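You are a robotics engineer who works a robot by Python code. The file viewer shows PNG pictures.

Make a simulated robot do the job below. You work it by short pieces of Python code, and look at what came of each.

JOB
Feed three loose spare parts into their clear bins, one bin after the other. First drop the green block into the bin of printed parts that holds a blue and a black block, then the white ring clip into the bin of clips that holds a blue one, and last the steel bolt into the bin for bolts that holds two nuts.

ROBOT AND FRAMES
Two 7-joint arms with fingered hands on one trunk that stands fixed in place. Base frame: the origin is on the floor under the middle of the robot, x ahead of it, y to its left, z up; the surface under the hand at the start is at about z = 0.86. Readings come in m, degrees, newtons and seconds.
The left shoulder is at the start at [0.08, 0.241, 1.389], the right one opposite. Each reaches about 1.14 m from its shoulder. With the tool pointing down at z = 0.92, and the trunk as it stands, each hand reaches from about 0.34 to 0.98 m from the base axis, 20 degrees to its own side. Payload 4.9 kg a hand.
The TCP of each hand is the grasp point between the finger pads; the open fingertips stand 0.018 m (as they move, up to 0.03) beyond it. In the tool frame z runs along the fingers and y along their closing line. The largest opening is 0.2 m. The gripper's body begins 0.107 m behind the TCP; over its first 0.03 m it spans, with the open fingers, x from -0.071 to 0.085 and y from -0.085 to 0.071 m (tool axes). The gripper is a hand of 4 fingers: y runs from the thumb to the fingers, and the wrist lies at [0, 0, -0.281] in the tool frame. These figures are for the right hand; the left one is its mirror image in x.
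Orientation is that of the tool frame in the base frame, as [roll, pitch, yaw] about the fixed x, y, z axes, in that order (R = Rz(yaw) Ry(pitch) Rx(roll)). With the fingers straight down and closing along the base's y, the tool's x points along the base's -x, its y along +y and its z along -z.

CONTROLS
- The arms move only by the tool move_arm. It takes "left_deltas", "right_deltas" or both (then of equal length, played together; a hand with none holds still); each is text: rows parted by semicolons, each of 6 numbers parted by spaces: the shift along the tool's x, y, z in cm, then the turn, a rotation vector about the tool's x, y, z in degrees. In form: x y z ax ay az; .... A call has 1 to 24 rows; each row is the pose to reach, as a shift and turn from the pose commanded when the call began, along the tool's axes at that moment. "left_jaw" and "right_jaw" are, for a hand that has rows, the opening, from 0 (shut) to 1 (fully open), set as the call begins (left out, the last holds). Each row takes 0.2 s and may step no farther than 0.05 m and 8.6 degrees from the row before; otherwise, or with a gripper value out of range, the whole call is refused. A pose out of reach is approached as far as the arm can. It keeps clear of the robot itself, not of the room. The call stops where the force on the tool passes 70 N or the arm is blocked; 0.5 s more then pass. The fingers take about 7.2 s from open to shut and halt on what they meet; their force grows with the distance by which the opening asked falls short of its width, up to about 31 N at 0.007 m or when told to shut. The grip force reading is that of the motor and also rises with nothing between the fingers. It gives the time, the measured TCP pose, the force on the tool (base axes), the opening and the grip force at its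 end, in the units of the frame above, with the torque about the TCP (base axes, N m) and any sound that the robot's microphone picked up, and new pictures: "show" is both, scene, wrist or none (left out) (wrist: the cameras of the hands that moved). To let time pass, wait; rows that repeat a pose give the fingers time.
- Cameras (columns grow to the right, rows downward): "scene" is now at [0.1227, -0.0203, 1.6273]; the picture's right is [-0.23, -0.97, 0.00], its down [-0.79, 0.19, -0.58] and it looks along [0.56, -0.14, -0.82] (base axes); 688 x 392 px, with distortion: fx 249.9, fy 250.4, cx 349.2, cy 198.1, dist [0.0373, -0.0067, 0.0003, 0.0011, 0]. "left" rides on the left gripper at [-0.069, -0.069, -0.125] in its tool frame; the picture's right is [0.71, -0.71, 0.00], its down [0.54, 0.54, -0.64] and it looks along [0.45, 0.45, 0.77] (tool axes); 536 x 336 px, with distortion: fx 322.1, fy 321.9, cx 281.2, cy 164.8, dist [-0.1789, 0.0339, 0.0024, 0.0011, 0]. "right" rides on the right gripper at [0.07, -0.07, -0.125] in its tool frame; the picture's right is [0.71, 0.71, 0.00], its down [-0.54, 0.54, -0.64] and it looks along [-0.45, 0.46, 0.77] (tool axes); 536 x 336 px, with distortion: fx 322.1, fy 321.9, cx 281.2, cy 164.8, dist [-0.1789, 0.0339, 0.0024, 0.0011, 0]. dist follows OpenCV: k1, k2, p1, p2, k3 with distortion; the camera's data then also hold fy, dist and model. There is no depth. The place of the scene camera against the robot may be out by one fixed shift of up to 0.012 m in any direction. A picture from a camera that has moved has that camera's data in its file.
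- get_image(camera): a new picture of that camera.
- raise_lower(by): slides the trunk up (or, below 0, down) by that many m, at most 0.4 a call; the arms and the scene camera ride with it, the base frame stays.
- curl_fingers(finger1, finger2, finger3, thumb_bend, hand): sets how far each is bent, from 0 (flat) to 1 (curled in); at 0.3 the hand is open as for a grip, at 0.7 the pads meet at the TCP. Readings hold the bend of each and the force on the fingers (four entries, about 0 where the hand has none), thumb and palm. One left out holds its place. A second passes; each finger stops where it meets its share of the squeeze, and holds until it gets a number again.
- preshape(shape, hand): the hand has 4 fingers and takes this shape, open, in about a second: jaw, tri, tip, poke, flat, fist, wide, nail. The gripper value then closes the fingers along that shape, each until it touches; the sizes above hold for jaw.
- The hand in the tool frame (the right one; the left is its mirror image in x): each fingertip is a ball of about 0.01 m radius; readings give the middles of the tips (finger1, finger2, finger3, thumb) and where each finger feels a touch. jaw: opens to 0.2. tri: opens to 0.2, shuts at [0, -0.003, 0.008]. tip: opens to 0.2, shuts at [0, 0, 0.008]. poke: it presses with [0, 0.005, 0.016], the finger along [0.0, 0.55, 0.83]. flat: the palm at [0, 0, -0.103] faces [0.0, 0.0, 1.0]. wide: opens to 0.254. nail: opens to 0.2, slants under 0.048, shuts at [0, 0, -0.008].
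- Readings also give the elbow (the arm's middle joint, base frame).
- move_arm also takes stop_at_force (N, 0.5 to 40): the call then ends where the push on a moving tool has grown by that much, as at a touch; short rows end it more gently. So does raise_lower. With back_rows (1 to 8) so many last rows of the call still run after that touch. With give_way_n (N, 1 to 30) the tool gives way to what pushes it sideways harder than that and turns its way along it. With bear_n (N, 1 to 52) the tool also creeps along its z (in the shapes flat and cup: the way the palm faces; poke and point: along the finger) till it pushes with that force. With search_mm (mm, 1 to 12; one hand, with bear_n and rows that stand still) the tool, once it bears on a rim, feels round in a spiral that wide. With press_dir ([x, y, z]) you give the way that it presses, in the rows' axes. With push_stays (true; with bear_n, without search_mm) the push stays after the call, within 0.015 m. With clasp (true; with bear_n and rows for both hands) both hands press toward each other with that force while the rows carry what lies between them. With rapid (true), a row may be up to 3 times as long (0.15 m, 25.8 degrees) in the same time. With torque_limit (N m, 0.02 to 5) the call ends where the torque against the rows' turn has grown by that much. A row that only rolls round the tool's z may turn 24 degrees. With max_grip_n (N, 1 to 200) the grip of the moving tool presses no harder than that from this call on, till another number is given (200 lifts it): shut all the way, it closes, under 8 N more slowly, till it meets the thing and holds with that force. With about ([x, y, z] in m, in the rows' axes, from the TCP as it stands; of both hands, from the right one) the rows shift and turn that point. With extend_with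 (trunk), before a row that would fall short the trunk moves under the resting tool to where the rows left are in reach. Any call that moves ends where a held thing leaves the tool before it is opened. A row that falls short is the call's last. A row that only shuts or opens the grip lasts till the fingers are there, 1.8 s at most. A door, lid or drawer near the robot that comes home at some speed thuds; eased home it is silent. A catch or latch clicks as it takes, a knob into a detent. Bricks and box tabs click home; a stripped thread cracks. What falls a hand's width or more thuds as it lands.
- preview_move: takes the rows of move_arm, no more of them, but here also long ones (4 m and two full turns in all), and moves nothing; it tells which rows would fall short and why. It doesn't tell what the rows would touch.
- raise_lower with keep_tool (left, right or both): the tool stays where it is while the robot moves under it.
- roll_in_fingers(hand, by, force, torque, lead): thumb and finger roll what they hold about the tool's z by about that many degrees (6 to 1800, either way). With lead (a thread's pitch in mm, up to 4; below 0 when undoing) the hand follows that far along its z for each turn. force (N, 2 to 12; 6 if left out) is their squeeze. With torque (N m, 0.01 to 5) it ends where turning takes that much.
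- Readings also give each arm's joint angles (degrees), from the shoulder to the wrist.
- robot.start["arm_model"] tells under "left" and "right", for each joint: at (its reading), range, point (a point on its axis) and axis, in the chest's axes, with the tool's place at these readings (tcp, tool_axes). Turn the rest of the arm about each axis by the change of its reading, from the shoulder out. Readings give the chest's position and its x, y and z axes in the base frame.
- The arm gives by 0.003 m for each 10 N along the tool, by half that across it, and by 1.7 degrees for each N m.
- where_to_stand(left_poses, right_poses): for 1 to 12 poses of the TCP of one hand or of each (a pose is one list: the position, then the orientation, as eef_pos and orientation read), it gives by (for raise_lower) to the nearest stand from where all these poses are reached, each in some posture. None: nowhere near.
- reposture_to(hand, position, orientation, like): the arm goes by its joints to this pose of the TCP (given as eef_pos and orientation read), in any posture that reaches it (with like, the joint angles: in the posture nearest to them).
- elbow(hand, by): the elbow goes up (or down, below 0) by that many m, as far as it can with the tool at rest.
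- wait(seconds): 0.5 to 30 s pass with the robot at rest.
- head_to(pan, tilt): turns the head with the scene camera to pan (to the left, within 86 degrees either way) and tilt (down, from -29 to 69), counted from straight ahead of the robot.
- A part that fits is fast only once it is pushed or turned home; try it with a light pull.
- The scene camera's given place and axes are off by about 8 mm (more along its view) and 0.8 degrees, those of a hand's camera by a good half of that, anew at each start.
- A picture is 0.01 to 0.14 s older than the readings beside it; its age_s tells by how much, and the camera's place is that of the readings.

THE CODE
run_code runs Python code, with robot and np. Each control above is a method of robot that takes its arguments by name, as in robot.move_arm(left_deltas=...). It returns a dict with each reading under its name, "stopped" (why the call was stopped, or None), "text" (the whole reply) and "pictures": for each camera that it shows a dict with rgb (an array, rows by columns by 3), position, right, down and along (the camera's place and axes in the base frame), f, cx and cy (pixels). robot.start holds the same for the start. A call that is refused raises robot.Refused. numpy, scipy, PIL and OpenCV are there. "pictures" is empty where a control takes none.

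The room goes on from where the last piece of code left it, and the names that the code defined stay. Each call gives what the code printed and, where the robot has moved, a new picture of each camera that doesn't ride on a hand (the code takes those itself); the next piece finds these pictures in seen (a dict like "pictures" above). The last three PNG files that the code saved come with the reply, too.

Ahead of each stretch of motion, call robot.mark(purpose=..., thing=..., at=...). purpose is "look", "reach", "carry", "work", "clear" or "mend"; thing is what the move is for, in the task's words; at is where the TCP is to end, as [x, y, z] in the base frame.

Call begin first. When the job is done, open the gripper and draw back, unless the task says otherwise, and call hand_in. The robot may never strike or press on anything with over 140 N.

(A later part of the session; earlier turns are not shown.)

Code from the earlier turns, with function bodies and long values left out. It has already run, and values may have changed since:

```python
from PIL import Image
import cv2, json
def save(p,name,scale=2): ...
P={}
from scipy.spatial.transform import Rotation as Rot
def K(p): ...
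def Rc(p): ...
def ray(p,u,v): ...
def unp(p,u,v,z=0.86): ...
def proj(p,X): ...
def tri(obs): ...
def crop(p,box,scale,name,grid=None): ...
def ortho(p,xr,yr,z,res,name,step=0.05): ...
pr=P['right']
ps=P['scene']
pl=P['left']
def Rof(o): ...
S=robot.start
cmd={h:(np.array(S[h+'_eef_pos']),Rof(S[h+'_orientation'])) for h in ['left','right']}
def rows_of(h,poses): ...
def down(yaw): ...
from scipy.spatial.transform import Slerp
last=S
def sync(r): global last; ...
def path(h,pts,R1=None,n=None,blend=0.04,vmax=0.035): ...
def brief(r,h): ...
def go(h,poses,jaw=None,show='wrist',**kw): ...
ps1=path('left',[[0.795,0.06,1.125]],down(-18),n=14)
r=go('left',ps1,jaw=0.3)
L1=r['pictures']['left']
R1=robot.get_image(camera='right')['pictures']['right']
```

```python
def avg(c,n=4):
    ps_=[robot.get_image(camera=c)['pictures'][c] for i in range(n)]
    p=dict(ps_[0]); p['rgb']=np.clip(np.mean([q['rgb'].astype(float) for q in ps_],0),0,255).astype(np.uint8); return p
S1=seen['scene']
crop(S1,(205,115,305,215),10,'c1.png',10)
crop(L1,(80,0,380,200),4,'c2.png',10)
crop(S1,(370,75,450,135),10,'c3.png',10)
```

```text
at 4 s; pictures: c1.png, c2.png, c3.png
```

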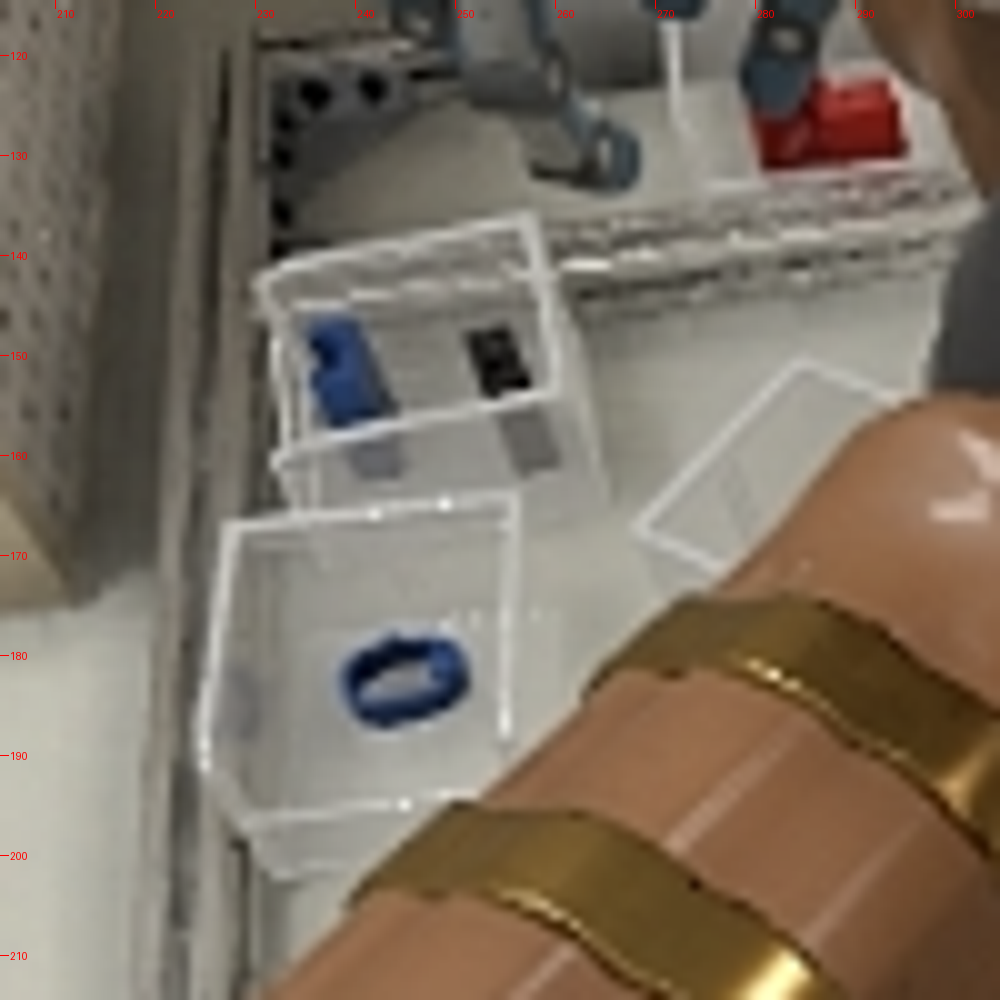

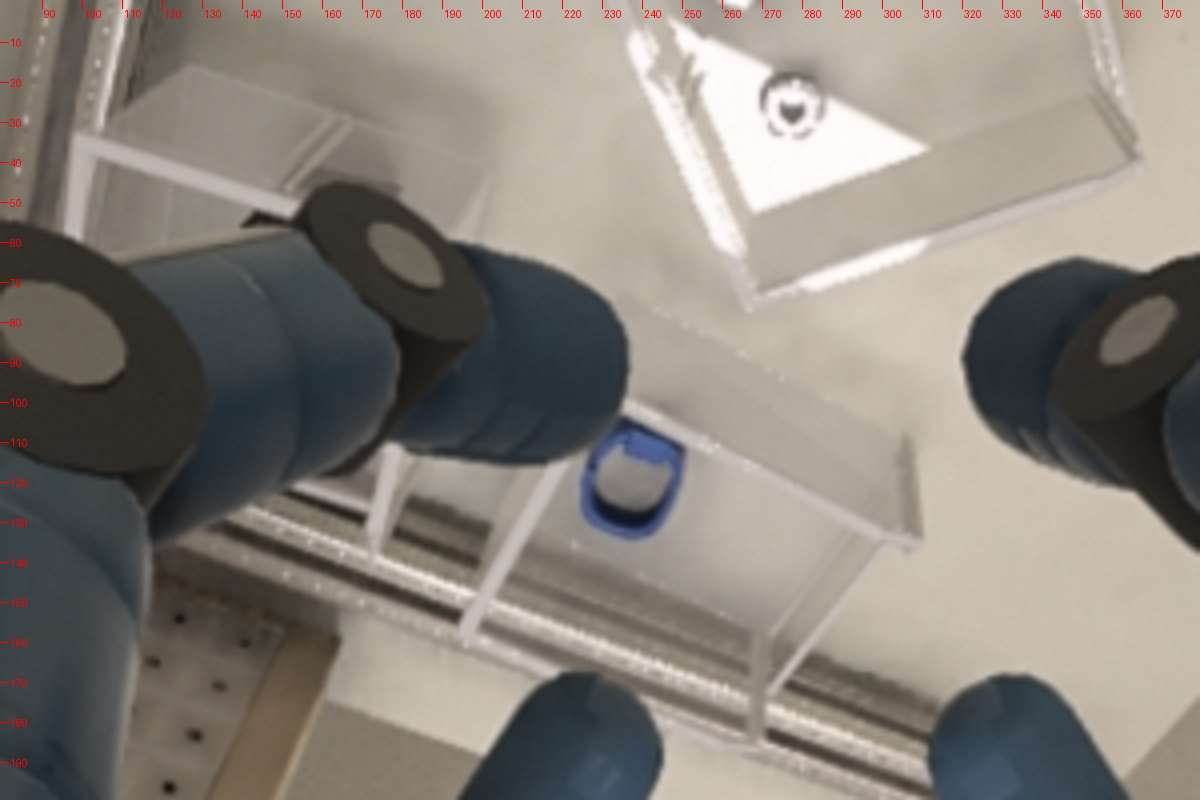

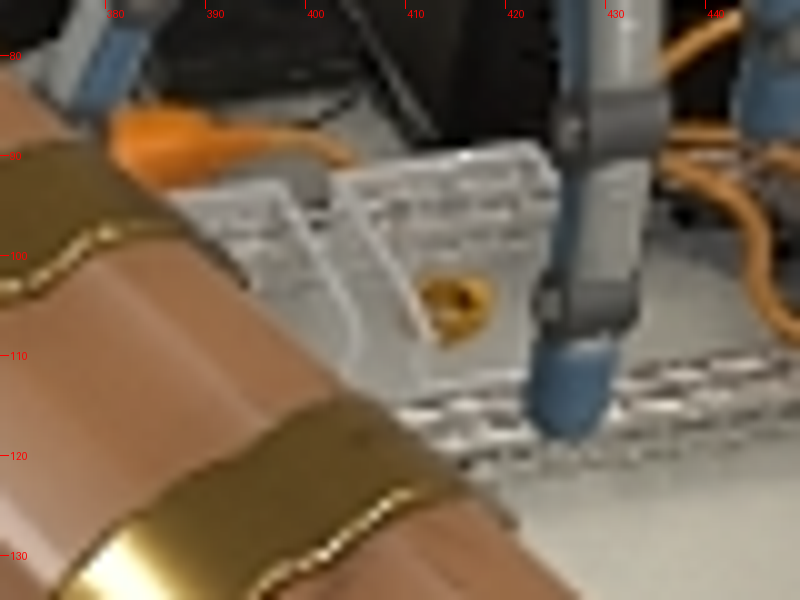

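```python
from scipy.optimize import least_squares
V={'S0':('scene',P['scene']),'R0':('right',P['right']),'L0':('left',P['left']),'S1':('scene',S1),'L1':('left',L1)}
O={
'B_tfr':{'S1':(257.3,136.2),'R0':(365,261.3),'L1':(99.5,34.8)},
'B_tnr':{'S1':(260,153.8),'R0':(425,255)},
'B_tnl':{'S1':(232,160.5),'L1':(173,137)},
'B_bfr*':{'R0':(359.5,236.8),'L1':(126.5,16)},
'B_bnr*':{'S1':(265.5,165),'L1':(202,40)},
'C_tfr':{'S1':(255.8,164),'R0':(426,232.5)},
'C_tfl':{'S1':(227.6,167.2),'R0':(441.8,251.8),'L1':(196,158.5)},
'C_bnr*':{'R0':(460.5,185.5),'L1':(306.5,107),'S0':(260.3,199)},
'C_tnl':{'L1':(268,184),'S1':(225,191)},
'bclip':{'S1':(245,182.5),'R0':(439,216.8),'L1':(237.5,119)},
'N_tbl':{'S1':(268.2,167.5),'R0':(428,217.3),'L1':(267,75)},
'N_tbr':{'S1':(284.7,150.8),'R0':(379,220.3)},
'nut1':{'R0':(406.8,188.3),'L1':(277.5,25.5),'S0':(281.3,174.8)},
'nut2':{'R0':(388.5,189.3),'S0':(287.3,168.3)},
'N_lr':{'R0':(385.5,166.7),'S0':(308.8,167.5)},
'N_ll':{'R0':(434.3,164.5),'S0':(294.5,184.5)},
'N_bfr*':{'R0':(379,155.5),'S0':(310.3,172)},
'N_bfl*':{'R0':(428.3,153.3),'S0':(296,189.5)},
'N_bbl*':{'R0':(416,194.3),'L1':(267.5,53)},
'g_top':{'R0':(356.8,171.5),'S0':(317.8,155)},
'wclip':{'R0':(372,114.5),'S0':(333.8,175.7)},
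'tcorner*':{'L0':(330,109.5),'L1':(330,231)},
}
def adj(p,c):
    q=dict(p); M=Rc(p); q['position']=p['position']+M.T@c[:3]
    M2=Rot.from_rotvec(c[3:]).as_matrix()@M; q['right'],q['down'],q['along']=M2; return q
cams=['scene','left','right']
EXTRA=[]
def BA(zprior=(0.86,0.01),verbose=True):
    global CAL,PT,ZT,VA
    names=list(O); vs=list(V)
    X0=[tri([(V[v][1],*uv) for v,uv in O[n].items()])[0] if len(O[n])>1 else unp(V[list(O[n])[0]][1],*list(O[n].values())[0]) for n in names]
    x0=np.r_[np.zeros(18+6*len(vs)),0.86,np.ravel(X0)]
    def un(x):
        C={c:x[6*i:6*i+6] for i,c in enumerate(cams)}; D={v:x[18+6*i:24+6*i] for i,v in enumerate(vs)}
        k=18+6*len(vs); return C,D,x[k],dict(zip(names,x[k+1:].reshape(-1,3)))
    def f(x):
        C,D,z,X=un(x); r=[]
        A={v:adj(V[v][1],C[V[v][0]]+D[v]) for v in vs}
        for n in names:
            for v,uv in O[n].items(): r+=list((proj(A[v],X[n])[0]-uv)/(0.6 if v[0]=='S' else 1.0))
            if n.endswith('*'): r.append((X[n][2]-z)/0.0015)
        for c in cams:
            sp,sr=(0.009,0.7) if c=='scene' else (0.004,0.45)
            r+=list(C[c][:3]/sp)+list(C[c][3:]/np.radians(sr))
        for v in vs: r+=list(D[v][:3]/0.0007)+list(D[v][3:]/np.radians(0.1))
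        r.append((z-zprior[0])/zprior[1])
        for e in EXTRA: r+=list(e(C,A,z,X))
        return np.array(r)
    s=least_squares(f,x0,loss='soft_l1',f_scale=2.0,x_scale=0.005)
    CAL,D,ZT,PT=un(s.x); VA={v:adj(V[v][1],CAL[V[v][0]]+D[v]) for v in vs}
    cov=np.linalg.pinv(s.jac.T@s.jac); k=18+6*len(vs)
    print('table z',ZT,'+-',np.sqrt(cov[k,k]))
    for c in cams: print(c,CAL[c][:3],np.degrees(CAL[c][3:]))
    if verbose:
        for n in names: print(n,PT[n],{v:np.round(proj(VA[v],PT[n])[0]-uv,1).tolist() for v,uv in O[n].items()})
BA()
for uv in [(342.5,152.5),(359,148.5)]: print(unp(VA['R0'],*uv,ZT))
for uv in [(349,177.5),(366,172.5),(347.5,170),(363.5,165.8)]: print(unp(VA['R0'],*uv,PT['g_top'][2]))
ps2=path('left',[[0.825,-0.072,1.02],[0.827,-0.072,0.955]],down(-25))
print(len(ps2),robot.preview_move(left_deltas=rows_of('left',ps2+[([0.827,-0.072,0.9],down(-25))]))['text'])
```

```text
table z 0.8666469445297759 +- 0.00537792122714039
scene [ 0.0017 -0.0009  0.0008] [ 0.5552 -0.706  -0.0011]
left [-0.0023  0.0018  0.002 ] [ 0.0752  0.1981 -0.2692]
right [ 0.0006 -0.0012 -0.0002] [ 0.1115 -0.0825 -0.0264]
B_tfr [0.9653 0.1406 0.9364] {'S1': [0.3, 0.1], 'R0': [-0.7, 0.2], 'L1': [0.1, 0.4]}
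B_tnr [0.8208 0.1251 0.9888] {'S1': [-0.6, -2.4], 'R0': [0.4, -5.0]}
B_tnl [0.859  0.2387 0.9295] {'S1': [0.2, 0.1], 'L1': [-0.2, 0.2]}
B_bfr* [0.9646 0.1403 0.8668] {'R0': [-0.4, -0.3], 'L1': [0.0, 0.2]}
B_bnr* [0.8693 0.1324 0.8668] {'S1': [0.2, 0.2], 'L1': [-0.2, 0.1]}
C_tfr [0.815  0.1528 0.9356] {'S1': [0.1, 0.2], 'R0': [-0.1, 0.4]}
C_tfl [0.8229 0.2526 0.9353] {'S1': [-0.2, 0.1], 'R0': [0.4, 0.7], 'L1': [0.1, -0.6]}
C_bnr* [0.7088 0.1606 0.8659] {'R0': [-0.8, -0.4], 'L1': [0.4, 1.0], 'S0': [0.1, -0.6]}
C_tnl [0.7193 0.2594 0.9287] {'L1': [-0.2, 0.3], 'S1': [0.3, 0.1]}
bclip [0.7886 0.2119 0.876 ] {'S1': [-0.3, 0.2], 'R0': [0.2, 0.8], 'L1': [0.2, -0.6]}
N_tbl [0.7891 0.111  0.9347] {'S1': [-0.2, 0.1], 'R0': [-0.3, 0.3], 'L1': [0.2, -0.1]}
N_tbr [0.8625 0.0439 0.9343] {'S1': [-0.1, -0.1], 'R0': [0.0, -0.2]}
nut1 [0.7957 0.075  0.874 ] {'R0': [0.6, 0.5], 'L1': [-0.2, -0.4], 'S0': [0.1, 0.3]}
nut2 [0.8258 0.0489 0.8728] {'R0': [-0.1, 0.3], 'S0': [0.1, 0.2]}
N_lr [ 0.7875 -0.0337  0.9   ] {'R0': [0.0, -0.2], 'S0': [-0.1, -0.1]}
N_ll [0.7184 0.0297 0.8987] {'R0': [0.0, -0.2], 'S0': [-0.1, -0.1]}
N_bfr* [ 0.7913 -0.0362  0.8669] {'R0': [-0.2, -0.0], 'S0': [-0.1, 0.2]}
N_bfl* [0.7185 0.029  0.8667] {'R0': [-0.1, 0.1], 'S0': [0.0, 0.1]}
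N_bbl* [0.791  0.1131 0.8667] {'R0': [1.0, -0.1], 'L1': [-0.3, -0.4]}
g_top [ 0.8247 -0.0777  0.9193] {'R0': [-0.0, 0.2], 'S0': [0.1, 0.1]}
wclip [ 0.7476 -0.1231  0.8721] {'R0': [-0.0, 0.1], 'S0': [0.0, 0.0]}
tcorner* [0.5407 0.3731 0.8667] {'L0': [0.9, 0.7], 'L1': [-1.2, -0.6]}
[ 0.8362 -0.0906  0.8666]
[ 0.8086 -0.0763  0.8666]
[ 0.8426 -0.0765  0.9193]
[ 0.8143 -0.0645  0.9193]
[ 0.8338 -0.0924  0.9193]
[ 0.8084 -0.0803  0.9193]
10 every row is in reach
left fingertips at the last pose, as now bent (base frame): [[0.862, -0.09, 0.895], [0.843, -0.038, 0.894], [0.791, -0.057, 0.894], [0.81, -0.11, 0.895]]
at 4 s; pictures: scene
```

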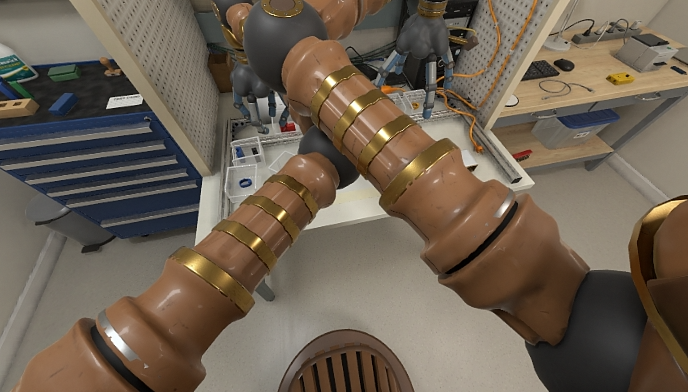

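```python
del O['B_tnr']; O['B_tnl']['R0']=(425,255)
BA(verbose=False)
for n in PT:
    if n[0]=='B': print(n,PT[n])
s=VA['S1']
print('rim',[unp(s,*uv,0.935) for uv in [(257.3,136.2),(260,153.8),(230.5,142.2),(232,160.5)]])
print('black bottom',[unp(s,*uv,ZT+0.003) for uv in [(255.8,161.8),(260.3,160.8)]],'top far',[unp(s,*uv,ZT+0.055) for uv in [(251,147.7),(255.5,146.9)]])
print('blue bottom',[unp(s,*uv,ZT+0.003) for uv in [(240.2,162.3),(245,161.6)]],'top far',[unp(s,*uv,ZT+0.055) for uv in [(235.3,146.6),(240,146)]])
print('black L1',unp(VA['L1'],143,52,ZT+0.055),unp(VA['L1'],143,52,ZT+0.02))
def toolcam(p,r,h):
    q=dict(p); R=Rof(r[h+'_orientation']).inv(); q['position']=R.apply(p['position']-np.array(r[h+'_eef_pos']))
    for k in ['right','down','along']: q[k]=R.apply(p[k])
    return q
r1=r
tc=toolcam(VA['L1'],r,'left'); tc0=toolcam(L1,r,'left')
print(proj(tc,r['left_fingertips']),proj(tc0,r['left_fingertips']))
def plane(p,uv,ax,val):
    d=ray(p,*uv); o=p['position']; return o+d*(val-o[ax])/d[ax]
for t in (tc,tc0):
    print([plane(t,uv,1,-0.012) for uv in [(181,63),(95,83)]],[plane(t,uv,0,-0.012) for uv in [(364,82),(469,83)]])
    print([plane(t,uv,0,-0.012) for uv in [(185,220),(147,296)]],[plane(t,uv,1,-0.012) for uv in [(372,220),(408,300)]])
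S1a=avg('scene',8); crop(S1a,(225,130,270,170),22,'c1.png',5)
L1a=avg('left',3)
from PIL import ImageDraw
im=crop(L1a,(140,30,420,260),4,'c2.png',10); d=ImageDraw.Draw(im)
def ball(p,c,rad):
    v=np.array(c)-p['position']; v/=np.linalg.norm(v); a=np.cross(v,[0.3,0.5,0.1]); a/=np.linalg.norm(a); b=np.cross(v,a)
    return proj(p,[np.array(c)+rad*(a*np.cos(t)+b*np.sin(t)) for t in np.linspace(0,2*np.pi,40)])
for t,col in ((tc,'lime'),(tc0,'red')):
    for c in r['left_fingertips']: d.line([tuple((q-[140,30]+.5)*4) for q in ball(t,c,0.01)],fill=col)
im.save('c2.png')
```

```text
table z 0.8664349717690718 +- 0.005363691600879528
scene [0.0023 0.0017 0.0035] [ 0.4607 -0.5967 -0.1203]
left [-0.0023  0.0019  0.0024] [ 0.0813  0.2018 -0.2637]
right [ 0.0002 -0.0005 -0.0009] [ 0.0403 -0.1171 -0.0908]
B_tfr [0.9653 0.1412 0.9359]
B_tnl [0.8588 0.2392 0.9292]
B_bfr* [0.9645 0.1407 0.8666]
B_bnr* [0.8691 0.1329 0.8665]
rim [array([0.9663, 0.1424, 0.935 ]), array([0.8646, 0.1364, 0.935 ]), array([0.9543, 0.2446, 0.935 ]), array([0.8529, 0.2375, 0.935 ])]
black bottom [array([0.8935, 0.1701, 0.8694]), array([0.895 , 0.1523, 0.8694])] top far [array([0.921 , 0.1721, 0.9214]), array([0.9216, 0.1549, 0.9214])]
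blue bottom [array([0.9049, 0.2306, 0.8694]), array([0.9045, 0.212 , 0.8694])] top far [array([0.9409, 0.2314, 0.9214]), array([0.9403, 0.2136, 0.9214])]
black L1 [0.9202 0.1489 0.9214] [0.9289 0.1674 0.8864]
[[226.6498  88.6387]
 [238.3044 176.8056]
 [335.0573 178.0387]
 [349.6182  88.0768]] [[220.7963  93.7448]
 [232.8053 179.8452]
 [328.2279 181.4975]
 [341.8133  93.6564]]
[array([-0.0631, -0.012 , -0.0227]), array([-0.078 , -0.012 , -0.0583])] [array([-0.012 , -0.0505, -0.0202]), array([-0.012 , -0.0749, -0.0552])]
[array([-0.012 ,  0.0653, -0.0141]), array([-0.012 ,  0.0875, -0.0512])] [array([ 0.0451, -0.012 , -0.0266]), array([ 0.0606, -0.012 , -0.0628])]
[array([-0.0627, -0.012 , -0.0155]), array([-0.0786, -0.012 , -0.054 ])] [array([-0.012 , -0.0548, -0.0207]), array([-0.012 , -0.0794, -0.0556])]
[array([-0.012 ,  0.0596, -0.0158]), array([-0.012 ,  0.0812, -0.0528])] [array([ 0.0556, -0.012 , -0.0183]), array([ 0.0727, -0.012 , -0.0577])]
at 4 s; pictures: c1.png, c2.png
```

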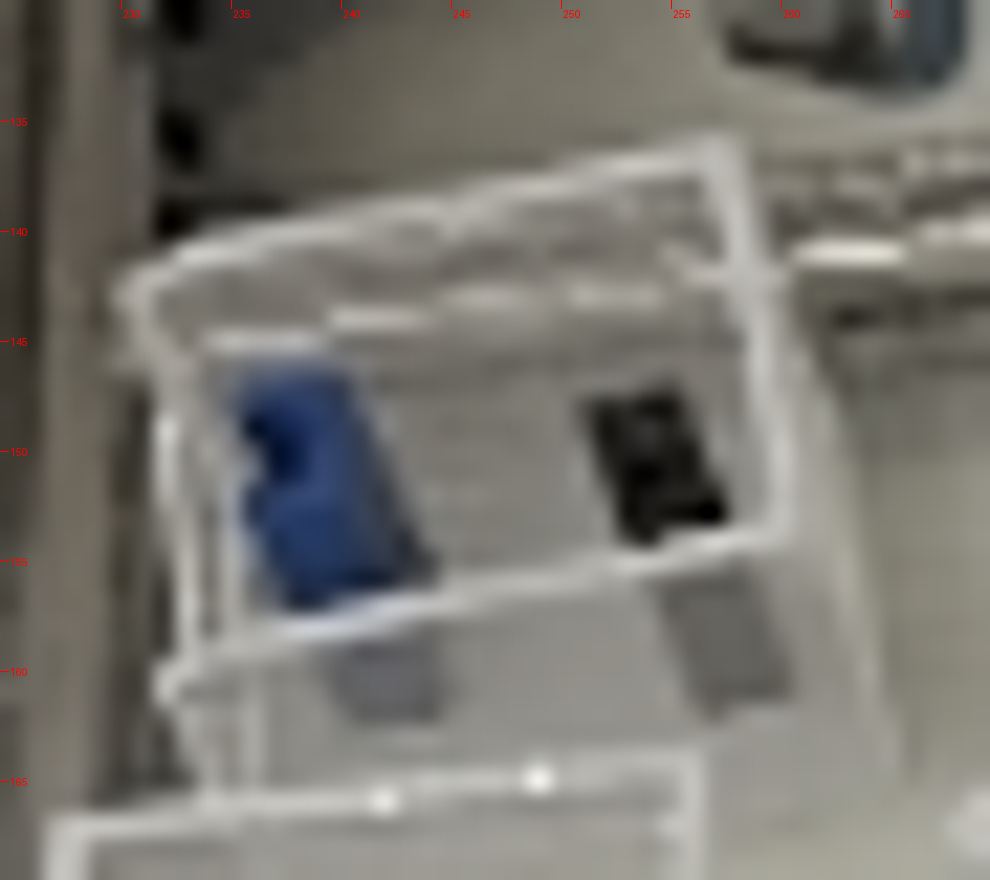

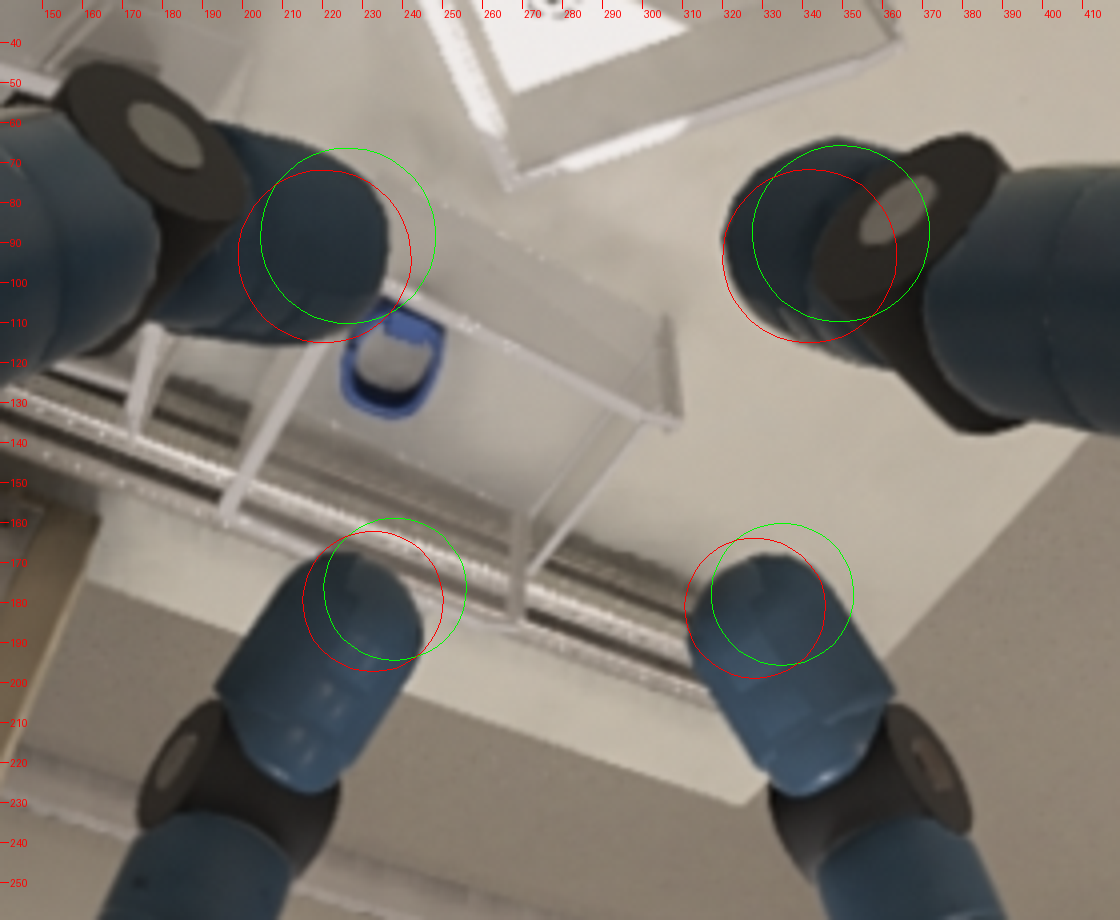

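```python
robot.mark(purpose='reach',thing='green block',at=[0.825,-0.078,0.918])
r=go('left',path('left',[[0.825,-0.078,1.01],[0.825,-0.078,0.958]],down(-25),n=11),jaw=0.26)
brief(r,'left'); r2=r
L2=avg('left',3); save(L2,'l1.png')
R2=avg('right',3); save(R2,'r1.png')
S2=avg('scene',4)
```

```text
t 6.7 stopped None
  left eef_pos [0.826, -0.0775, 0.9591]
  left orientation [-179.9, 0.3, 155.3]
  left contact_force [0.7, 0.1, 0.3]
  left width 0.0515
  left grip_force 0.0
  left bend [0.6, 0.6, 0.6, 0.6]
  left finger forces [0.0, 0.0, 0.0, 0.0, 0.0, 0.0]
  left fingertips [[-0.035, -0.0002, 0.0075], [-0.0001, 0.035, 0.008], [0.0353, 0.0004, 0.0079], [0.0001, -0.0363, 0.0084]]
  left joint angles [-47.2, 74.2, 79.3, 50.0, -70.9, -87.2, 63.6]
  left elbow [0.4079, -0.0487, 1.2724]
at 7 s; pictures: scene, l1.png, r1.png
```

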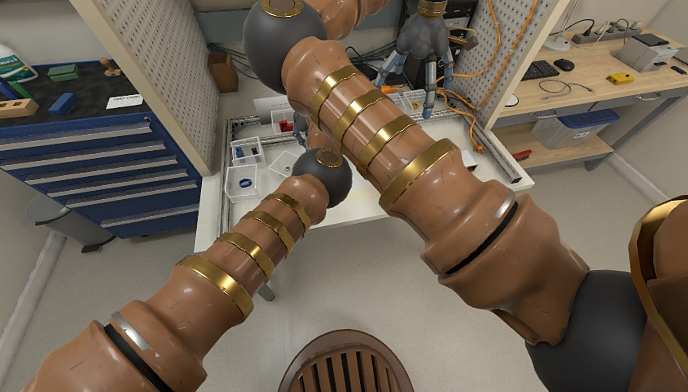

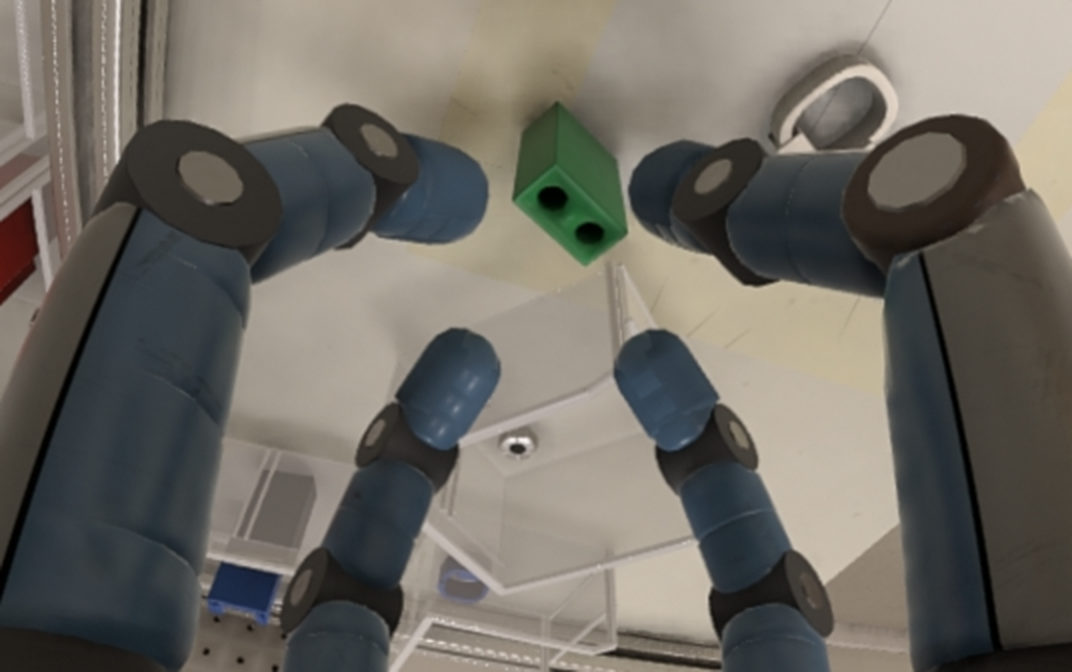

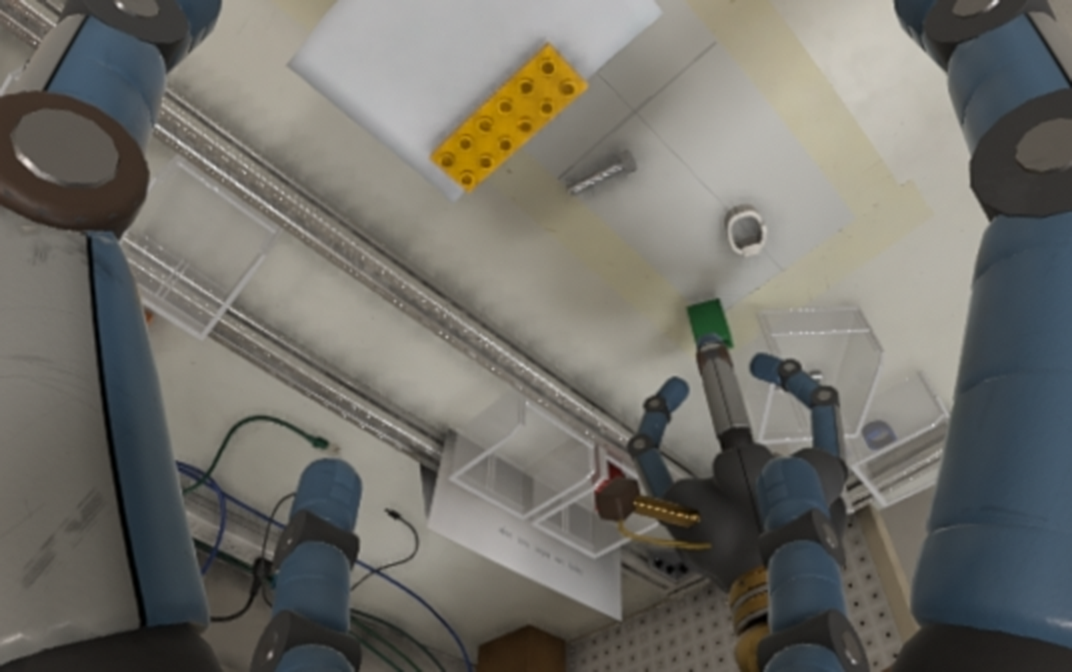

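```python
crop(L2,(230,20,460,170),6,'c1.png',10)
crop(L2,(90,160,370,336),5,'c2.png',10)
crop(R2,(300,135,430,240),9,'c3.png',10)
```

```text
at 7 s; pictures: c1.png, c2.png, c3.png
```

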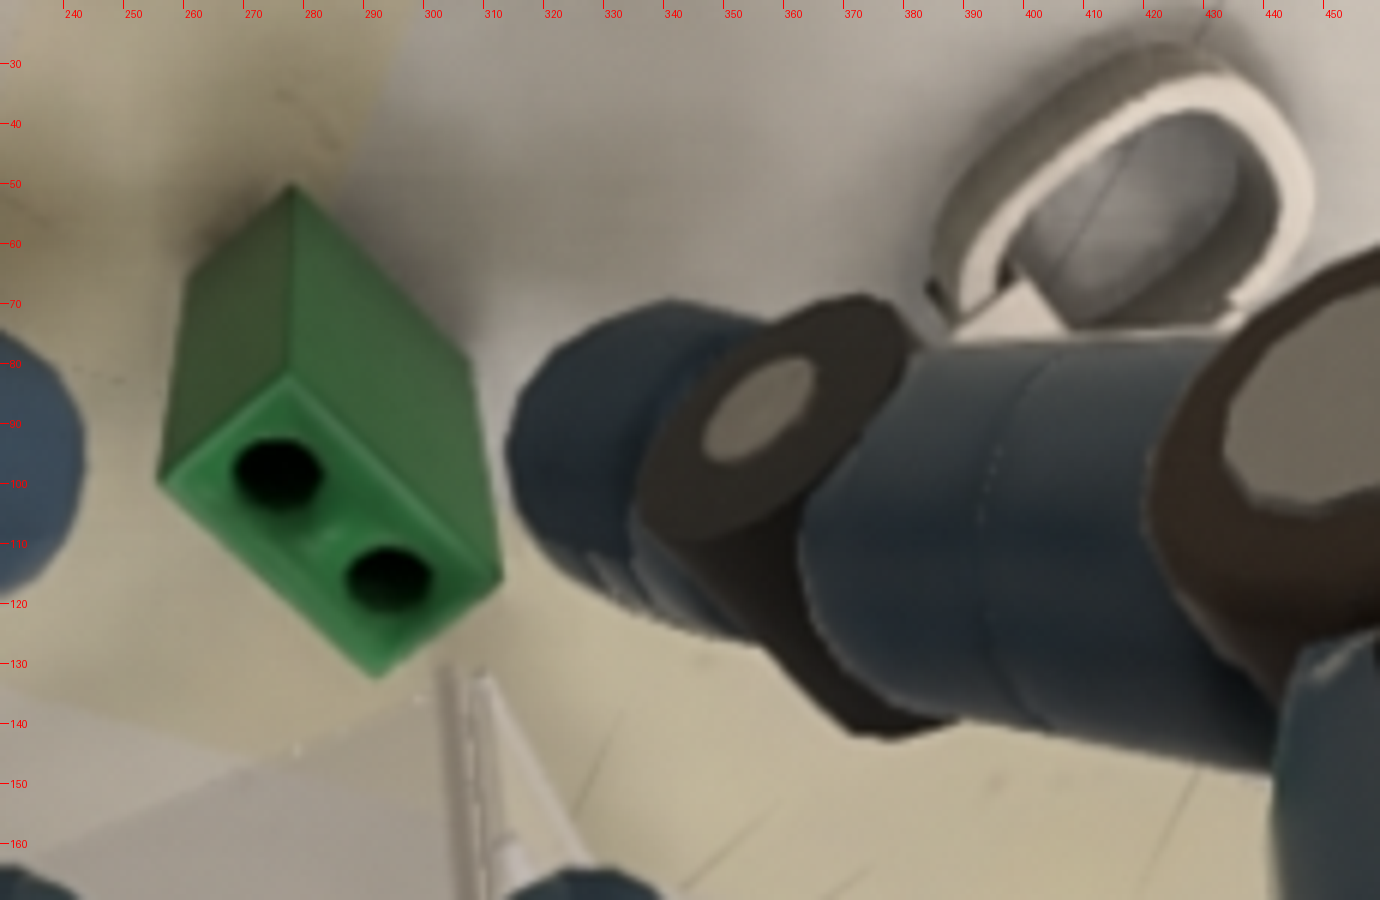

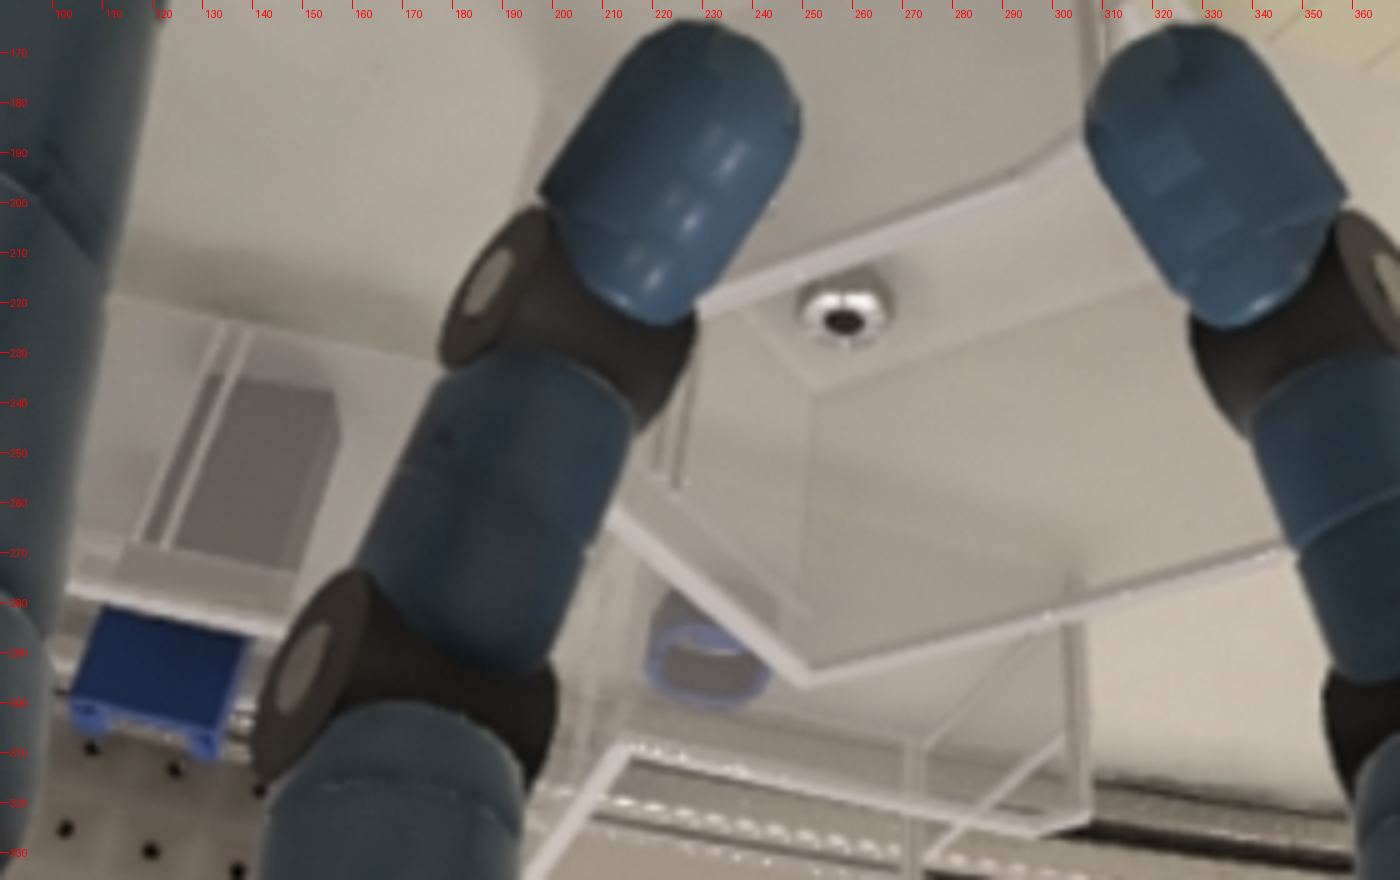

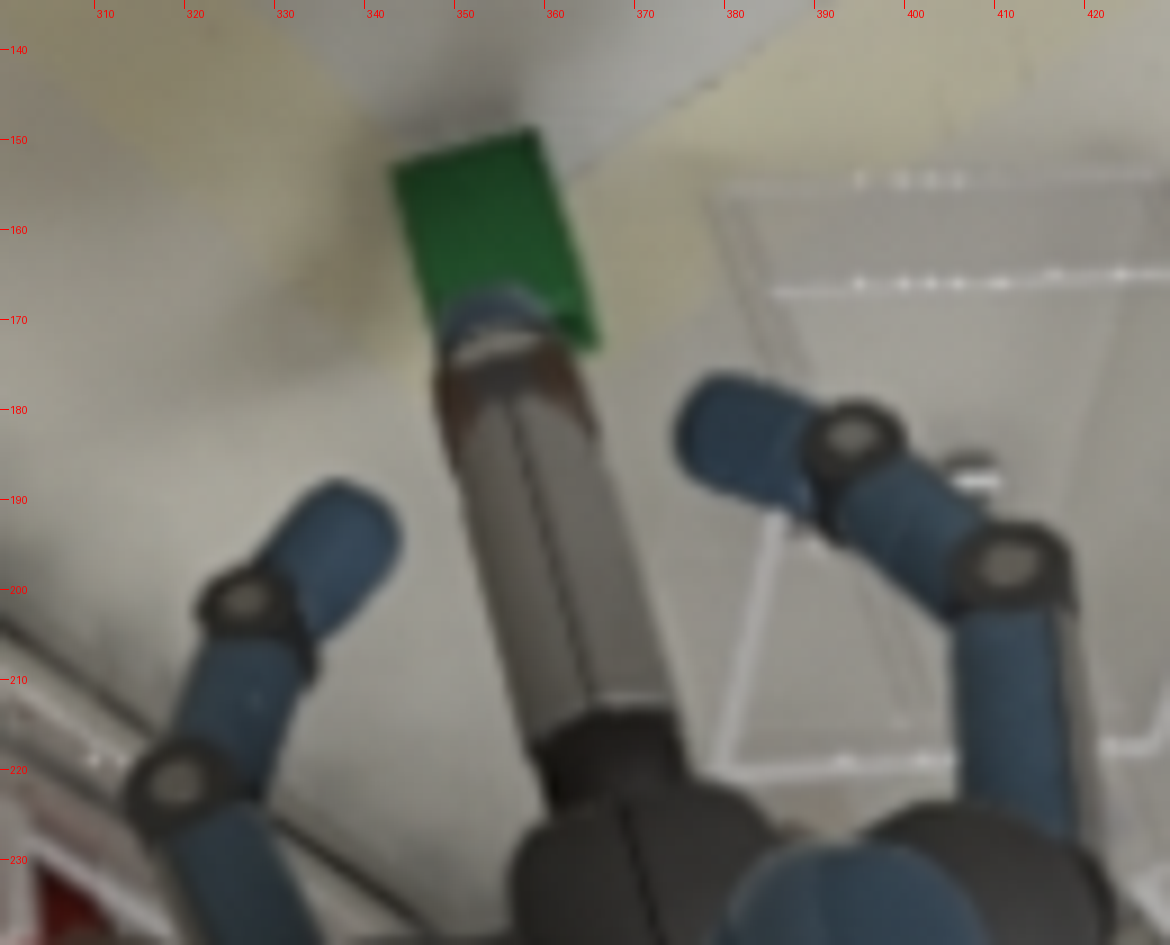

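```python
V['L2']=('left',L2); V['R2']=('right',R2)
del O['g_top']
O.update({'g_b+-*':{'L2':(278.2,49.8),'R0':(342.5,152.5),'R2':(342.8,152.8)},'g_b--*':{'L2':(307.5,79),'R0':(359,148.5),'R2':(359.2,148.6)},
 'g_t++':{'L2':(255.8,99.5),'R0':(349,177.5)},'g_t-+':{'L2':(292,133),'R0':(366,172.5),'R2':(366.3,173)}})
O['N_tbl']['L2']=(251,295); O['nut1']['L2']=(258.3,222.8); O['N_bbl*']['L2']=(251.5,239); O['C_tfr']['L2']=(214,309.5); O['C_bnr*']['L2']=(305,273.5)
PAR={'j1':np.array([0.055,-0.018,0.012]),'j2':np.array([0.076,-0.055,0.013]),'dt':np.array([-0.0015,0,0])}
def T(r,h,x): return np.array(r[h+'_eef_pos'])+Rof(r[h+'_orientation']).apply(x)
def handres(C,A,z,X):
    out=[]
    tcam=adj(toolcam(r2['pictures']['left'],r2,'left'),C['left'])
    def w(x):
        c=Rc(tcam)@(np.array(x)-tcam['position']); return A['L2']['position']+Rc(A['L2']).T@c
    for key,obs in (('j1',[((187.5,69.5),(326.5,201.3)),((368.8,216.5),(394.3,182.8)),((187.2,215.8),None)]),('j2',[((104.8,88.5),(319.3,222)),((405,294.5),(411.5,197.3)),((150,293),None)])):
        a,zz,ww=X[key]
        for x,(ul,ur) in zip([(-a,-ww,zz),(a,-ww,zz),(-ww,a,zz)],obs):
            out+=list((proj(tcam,x)[0]-ul)/1.0)
            if ur: out+=list((proj(A['R2'],w(x))[0]-ur)/0.7)
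    dl=X['dt'][0]; a=0.0351-0.62*dl; zz=0.008+0.78*dl
    for x,ul,ur in (((-a,0,zz),(221.5,95.5),(337,195)),((a,0,zz),(324.5,182),(381,183.3)),((0,a,zz),(232,181.5),None)):
        out+=list((proj(tcam,x)[0]-ul)/2.0)
        if ur: out+=list((proj(A['R2'],w(x))[0]-ur)/1.0)
    out+=[(dl+0.001)/0.001,X['dt'][1]/0.001,X['dt'][2]/0.001]
    return out
def gres(C,A,z,X):
    cx,cy,yw=X['gp']; l,wd,hh=X['gs']; R=Rot.from_euler('z',yw*10); out=[]
    def c(sx,sy,t): return np.array([cx,cy,z])+R.apply([sx*l/2,sy*wd/2,t*hh])
    for k,uv in {(1,-1,1):(277.5,82),(1,1,1):(255.8,99.5),(-1,1,1):(292,133),(-1,-1,1):(313.3,116),(1,-1,0):(278.2,49.8),(1,1,0):(260.5,66),(-1,-1,0):(307.5,79)}.items(): out+=list(proj(A['L2'],c(*k))[0]-uv)
    for k,uv in {(1,-1,0):(342.5,152.5),(-1,-1,0):(359,148.5),(1,1,1):(349,177.5),(-1,1,1):(366,172.5)}.items(): out+=list(proj(A['R0'],c(*k))[0]-uv)
    return out
PAR['gp']=np.array([0.825,-0.078,-0.044]); PAR['gs']=np.array([0.031,0.016,0.05])
EXTRA=[handres,gres]
def BA(zprior=(0.86,0.01),verbose=True):
    global CAL,PT,ZT,VA
    names=list(O); vs=list(V); alln=names+list(PAR)
    X0=[tri([(V[v][1],*uv) for v,uv in O[n].items()])[0] for n in names]+list(PAR.values())
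    x0=np.r_[np.zeros(18+6*len(vs)),0.86,np.ravel(X0)]
    def un(x):
        C={c:x[6*i:6*i+6] for i,c in enumerate(cams)}; D={v:x[18+6*i:24+6*i] for i,v in enumerate(vs)}
        k=18+6*len(vs); return C,D,x[k],dict(zip(alln,x[k+1:].reshape(-1,3)))
    def f(x):
        C,D,z,X=un(x); r=[]
        A={v:adj(V[v][1],C[V[v][0]]+D[v]) for v in vs}
        for n in names:
            for v,uv in O[n].items(): r+=list((proj(A[v],X[n])[0]-uv)/(0.6 if v[0]=='S' else 1.0))
            if n.endswith('*'): r.append((X[n][2]-z)/0.0015)
        for c in cams:
            sp,sr=(0.009,0.7) if c=='scene' else (0.004,0.45)
            r+=list(C[c][:3]/sp)+list(C[c][3:]/np.radians(sr))
        for v in vs: r+=list(D[v][:3]/0.0008)+list(D[v][3:]/np.radians(0.15))
        r.append((z-zprior[0])/zprior[1])
        for e in EXTRA: r+=list(e(C,A,z,X))
        return np.array(r)
    s=least_squares(f,x0,loss='soft_l1',f_scale=2.0,x_scale=0.005,max_nfev=30)
    CAL,D,ZT,PT=un(s.x); VA={v:adj(V[v][1],CAL[V[v][0]]+D[v]) for v in vs}
    cov=np.linalg.pinv(s.jac.T@s.jac); k=18+6*len(vs)
    print('table z',ZT,'+-',np.sqrt(cov[k,k]))
    for c in cams: print(c,CAL[c][:3],np.degrees(CAL[c][3:]))
    for v in vs: print(v,D[v][:3],np.degrees(D[v][3:]))
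    for n in PAR: print(n,PT[n])
    for e in EXTRA: print(np.round(e(CAL,VA,ZT,PT),1))
    if verbose:
        for n in names: print(n,PT[n],{v:np.round(proj(VA[v],PT[n])[0]-uv,1).tolist() for v,uv in O[n].items()})
BA()
```

```text
table z 0.8638054211678603 +- 0.0022514893290173786
scene [0.0035 0.0034 0.0069] [ 0.4951 -0.6744  0.1121]
left [ 0.0004 -0.0001  0.0071] [-0.2279 -0.1619  0.138 ]
right [ 0.0003 -0.0034  0.0002] [-0.181  -0.1628 -0.0834]
S0 [ 0. -0.  0.] [ 0.0052 -0.0303 -0.0211]
R0 [ 0.0002  0.0001 -0.0001] [ 0.0573 -0.0654  0.0071]
L0 [ 0.0004  0.0002 -0.    ] [ 0.0804 -0.1304 -0.0332]
S1 [-0.  0.  0.] [0.0162 0.0023 0.0263]
L1 [-0.0003  0.0001  0.    ] [ 0.0192  0.1467 -0.0492]
L2 [-0.0002 -0.0002 -0.    ] [-0.0609  0.0069  0.0058]
R2 [-0.0001 -0.0002  0.0001] [-0.0786  0.0467 -0.0163]
j1 [ 0.056  -0.0123  0.0102]
j2 [ 0.0719 -0.051   0.0114]
dt [-0.0016 -0.     -0.    ]
gp [ 0.8224 -0.0778 -0.0454]
gs [0.0307 0.017  0.0517]
[ 0.1 -0.1 -0.3  0.1 -0.  -0.2  0.1  0.4  0.   0.1 -0.2  0.5 -0.4 -0.6
  0.6 -0.7  0.3  0.3  0.1 -0.1 -0.6  0.5  1.  -1.   0.4 -0.3 -0.8 -0.7
 -0.6 -0.1 -0.6 -0.  -0. ]
[-0.2 -0.6  0.1  0.7 -0.  -0.5 -0.1  0.1 -0.   0.   0.3 -0.2  0.1  0.5
  0.1 -0.1 -0.2 -0.4  0.1  0.1  0.2  0.7]
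B_tfr [0.9609 0.14   0.9327] {'S1': [0.0, 0.0], 'R0': [-0.2, 0.1], 'L1': [0.1, 0.1]}
B_tnl [0.8544 0.2362 0.9263] {'S1': [0.2, 0.0], 'L1': [-0.3, 0.2], 'R0': [0.2, -0.3]}
B_bfr* [0.9603 0.1394 0.8638] {'R0': [0.0, -0.1], 'L1': [-0.0, -0.0]}
B_bnr* [0.8654 0.1308 0.8639] {'S1': [0.1, 0.1], 'L1': [-0.1, 0.1]}
C_tfr [0.8116 0.1512 0.9325] {'S1': [-0.1, -0.1], 'R0': [-0.1, 0.2], 'L2': [0.2, -0.1]}
C_tfl [0.8184 0.2498 0.9321] {'S1': [-0.1, -0.0], 'R0': [0.5, 0.2], 'L1': [-0.0, -0.5]}
C_bnr* [0.7055 0.1577 0.863 ] {'R0': [-1.3, -0.8], 'L1': [0.6, 1.3], 'S0': [0.2, -0.6], 'L2': [-0.2, 0.3]}
C_tnl [0.7153 0.2564 0.9245] {'L1': [-0.3, 0.4], 'S1': [0.4, 0.2]}
bclip [0.7847 0.2092 0.8729] {'S1': [-0.3, 0.1], 'R0': [0.1, 0.4], 'L1': [0.2, -0.5]}
N_tbl [0.7855 0.1092 0.9313] {'S1': [-0.2, -0.0], 'R0': [-0.3, -0.1], 'L1': [0.5, 0.1], 'L2': [-0.3, 0.0]}
N_tbr [0.8592 0.0428 0.9306] {'S1': [-0.1, -0.2], 'R0': [0.1, -0.4]}
nut1 [0.7925 0.0731 0.8724] {'R0': [0.5, 0.9], 'L1': [0.1, -0.1], 'S0': [-0.0, 0.1], 'L2': [-0.0, -0.4]}
nut2 [0.8222 0.0471 0.8703] {'R0': [-0.1, 0.3], 'S0': [0.1, 0.2]}
N_lr [ 0.7843 -0.0351  0.8973] {'R0': [0.0, -0.2], 'S0': [-0.1, -0.1]}
N_ll [0.715  0.0278 0.8966] {'R0': [0.0, -0.2], 'S0': [-0.1, -0.1]}
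N_bfr* [ 0.788  -0.0376  0.8641] {'R0': [-0.3, -0.0], 'S0': [-0.1, 0.2]}
N_bfl* [0.7151 0.0274 0.864 ] {'R0': [-0.2, 0.0], 'S0': [-0.0, 0.2]}
N_bbl* [0.7881 0.1113 0.8641] {'R0': [0.7, 0.1], 'L1': [-0.7, -0.2], 'L2': [0.4, -0.2]}
wclip [ 0.7444 -0.1243  0.8694] {'R0': [-0.0, 0.2], 'S0': [0.1, 0.1]}
tcorner* [0.5385 0.3664 0.8638] {'L0': [1.1, 0.7], 'L1': [-1.4, -0.4]}
g_b+-* [ 0.8324 -0.0922  0.8638] {'L2': [-0.0, -0.0], 'R0': [0.1, -0.1], 'R2': [-0.0, 0.2]}
g_b--* [ 0.8049 -0.0789  0.8638] {'L2': [0.0, 0.3], 'R0': [-0.3, -0.4], 'R2': [-0.4, 0.1]}
g_t++ [ 0.84   -0.0771  0.9153] {'L2': [0.0, 0.0], 'R0': [-0.1, -0.1]}
g_t-+ [ 0.8118 -0.0623  0.9138] {'L2': [-0.0, -0.4], 'R0': [0.6, 0.3], 'R2': [0.3, 0.4]}
at 7 s; pictures: none, as the robot has not moved
```

```python
def blendR(Ra,Rb,w): return Slerp([0,1],Rot.concatenate([Ra,Rb]))(w)
def go2(mv,show='wrist',**kw):
    global last
    a={}
    for h,(poses,jaw) in mv.items():
        a[h+'_deltas']=rows_of(h,poses)
        if jaw is not None: a[h+'_jaw']=jaw
    r=robot.move_arm(show=show,**a,**kw); last=r
    for h,(poses,jaw) in mv.items():
        pm,Rm=np.array(r[h+'_eef_pos']),Rof(r[h+'_orientation']); pt,Rt=poses[-1]
        if r['stopped'] or 'bear_n' in kw or np.linalg.norm(pm-pt)>0.004: cmd[h]=(pm,Rm)
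        else: cmd[h]=(0.65*np.array(pt)+0.35*pm,blendR(Rt,Rm,0.35))
    return r
def go(h,poses,jaw=None,**kw): return go2({h:(poses,jaw)},**kw)
cmd['left']=(0.5*(cmd['left'][0]+[0.825,-0.078,0.958]),blendR(cmd['left'][1],down(-25),0.5))
robot.mark(purpose='reach',thing='green block',at=[0.8222,-0.078,0.914])
r=go('left',path('left',[[0.8222,-0.078,0.914]],down(-26),n=4),jaw=0.23,show='none')
print(r['left_eef_pos'],r['left_contact_force'],r['left_finger forces'],r['stopped'])
if not r['stopped'] and max(r['left_finger forces'])<0.6:
    r=go('left',[cmd['left']],jaw=0,max_grip_n=8)
    print(r['text'])
    L3=r['pictures']['left']; r3=r; save(L3,'l1.png')
crop(avg('right',2),(290,110,440,230),7,'c3.png',10)
```

```text
[0.8211, -0.0809, 0.9156] [-0.6, 0.2, -0.3] [0.0, 0.0, 0.0, 0.0, 0.0, 0.0] None
time: 10.0
left_eef_pos: [0.8215, -0.0795, 0.9157]
left_orientation: [-179.5, 0.0, 154.1]
left_contact_force: [-0.7, 0.1, 0.3]
left_mean force: [-0.11, -0.09, 0.12]
left_moment: [0.04, -0.05, -0.01]
left_width: 0.0191
left_grip_force: 7.0
left_shape: jaw
left_bend: [0.65, 0.67, 0.65, 0.68]
left_finger forces: [6.7, 7.4, 6.7, 0.1, 6.7, 0.0]
left_fingertips: [[-0.0241, 0.0003, 0.0065], [0.0001, 0.019, 0.0077], [0.0246, 0.0001, 0.0065], [-0.0001, -0.0135, 0.0073]]
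left_touch: [[-0.0161, 0.0, 0.0072], [-0.0006, 0.0099, 0.0085], [0.0164, 0.0006, 0.0065], [0.0003, -0.0065, 0.0073]]
left_joint angles: [-45.9, 71.5, 79.4, 46.6, -69.0, -84.6, 64.1]
left_elbow: [0.4073, -0.0367, 1.2553]
right_eef_pos: [0.7292, -0.3617, 1.2088]
right_orientation: [179.9, -0.1, 179.9]
right_contact_force: [0.5, -0.3, 0.0]
right_mean force: [-0.06, -0.01, -0.01]
right_moment: [-0.04, -0.01, 0.02]
right_width: 0.1998
right_grip_force: 0.0
right_shape: jaw
right_bend: [0.3, 0.3, 0.3, 0.3]
right_finger forces: [0.1, 0.0, 0.0, 0.1, 0.0, 0.0]
right_fingertips: [[0.1094, 0.0005, 0.0084], [0.0001, 0.1087, 0.0079], [-0.1089, -0.0002, 0.008], [-0.0001, -0.1111, 0.0078]]
right_joint angles: [-33.6, 99.2, 86.3, 91.3, 80.9, 93.4, 31.8]
right_elbow: [0.4697, -0.0319, 1.4615]
left joints allow a turn about the tool's z of: [240.0, -100.0]
trunk travel left (down, up): [-0.407, 0.433]
chest position: [0.0074, -0.0018, 1.3877]
chest axes: [[1.0, 0.0, -0.0056], [0.0, 1.0, 0.0012], [0.0056, -0.0012, 1.0]]
head pan, tilt: [-13.4, 54.3]
at 10 s; pictures: scene, l1.png, c3.png
```

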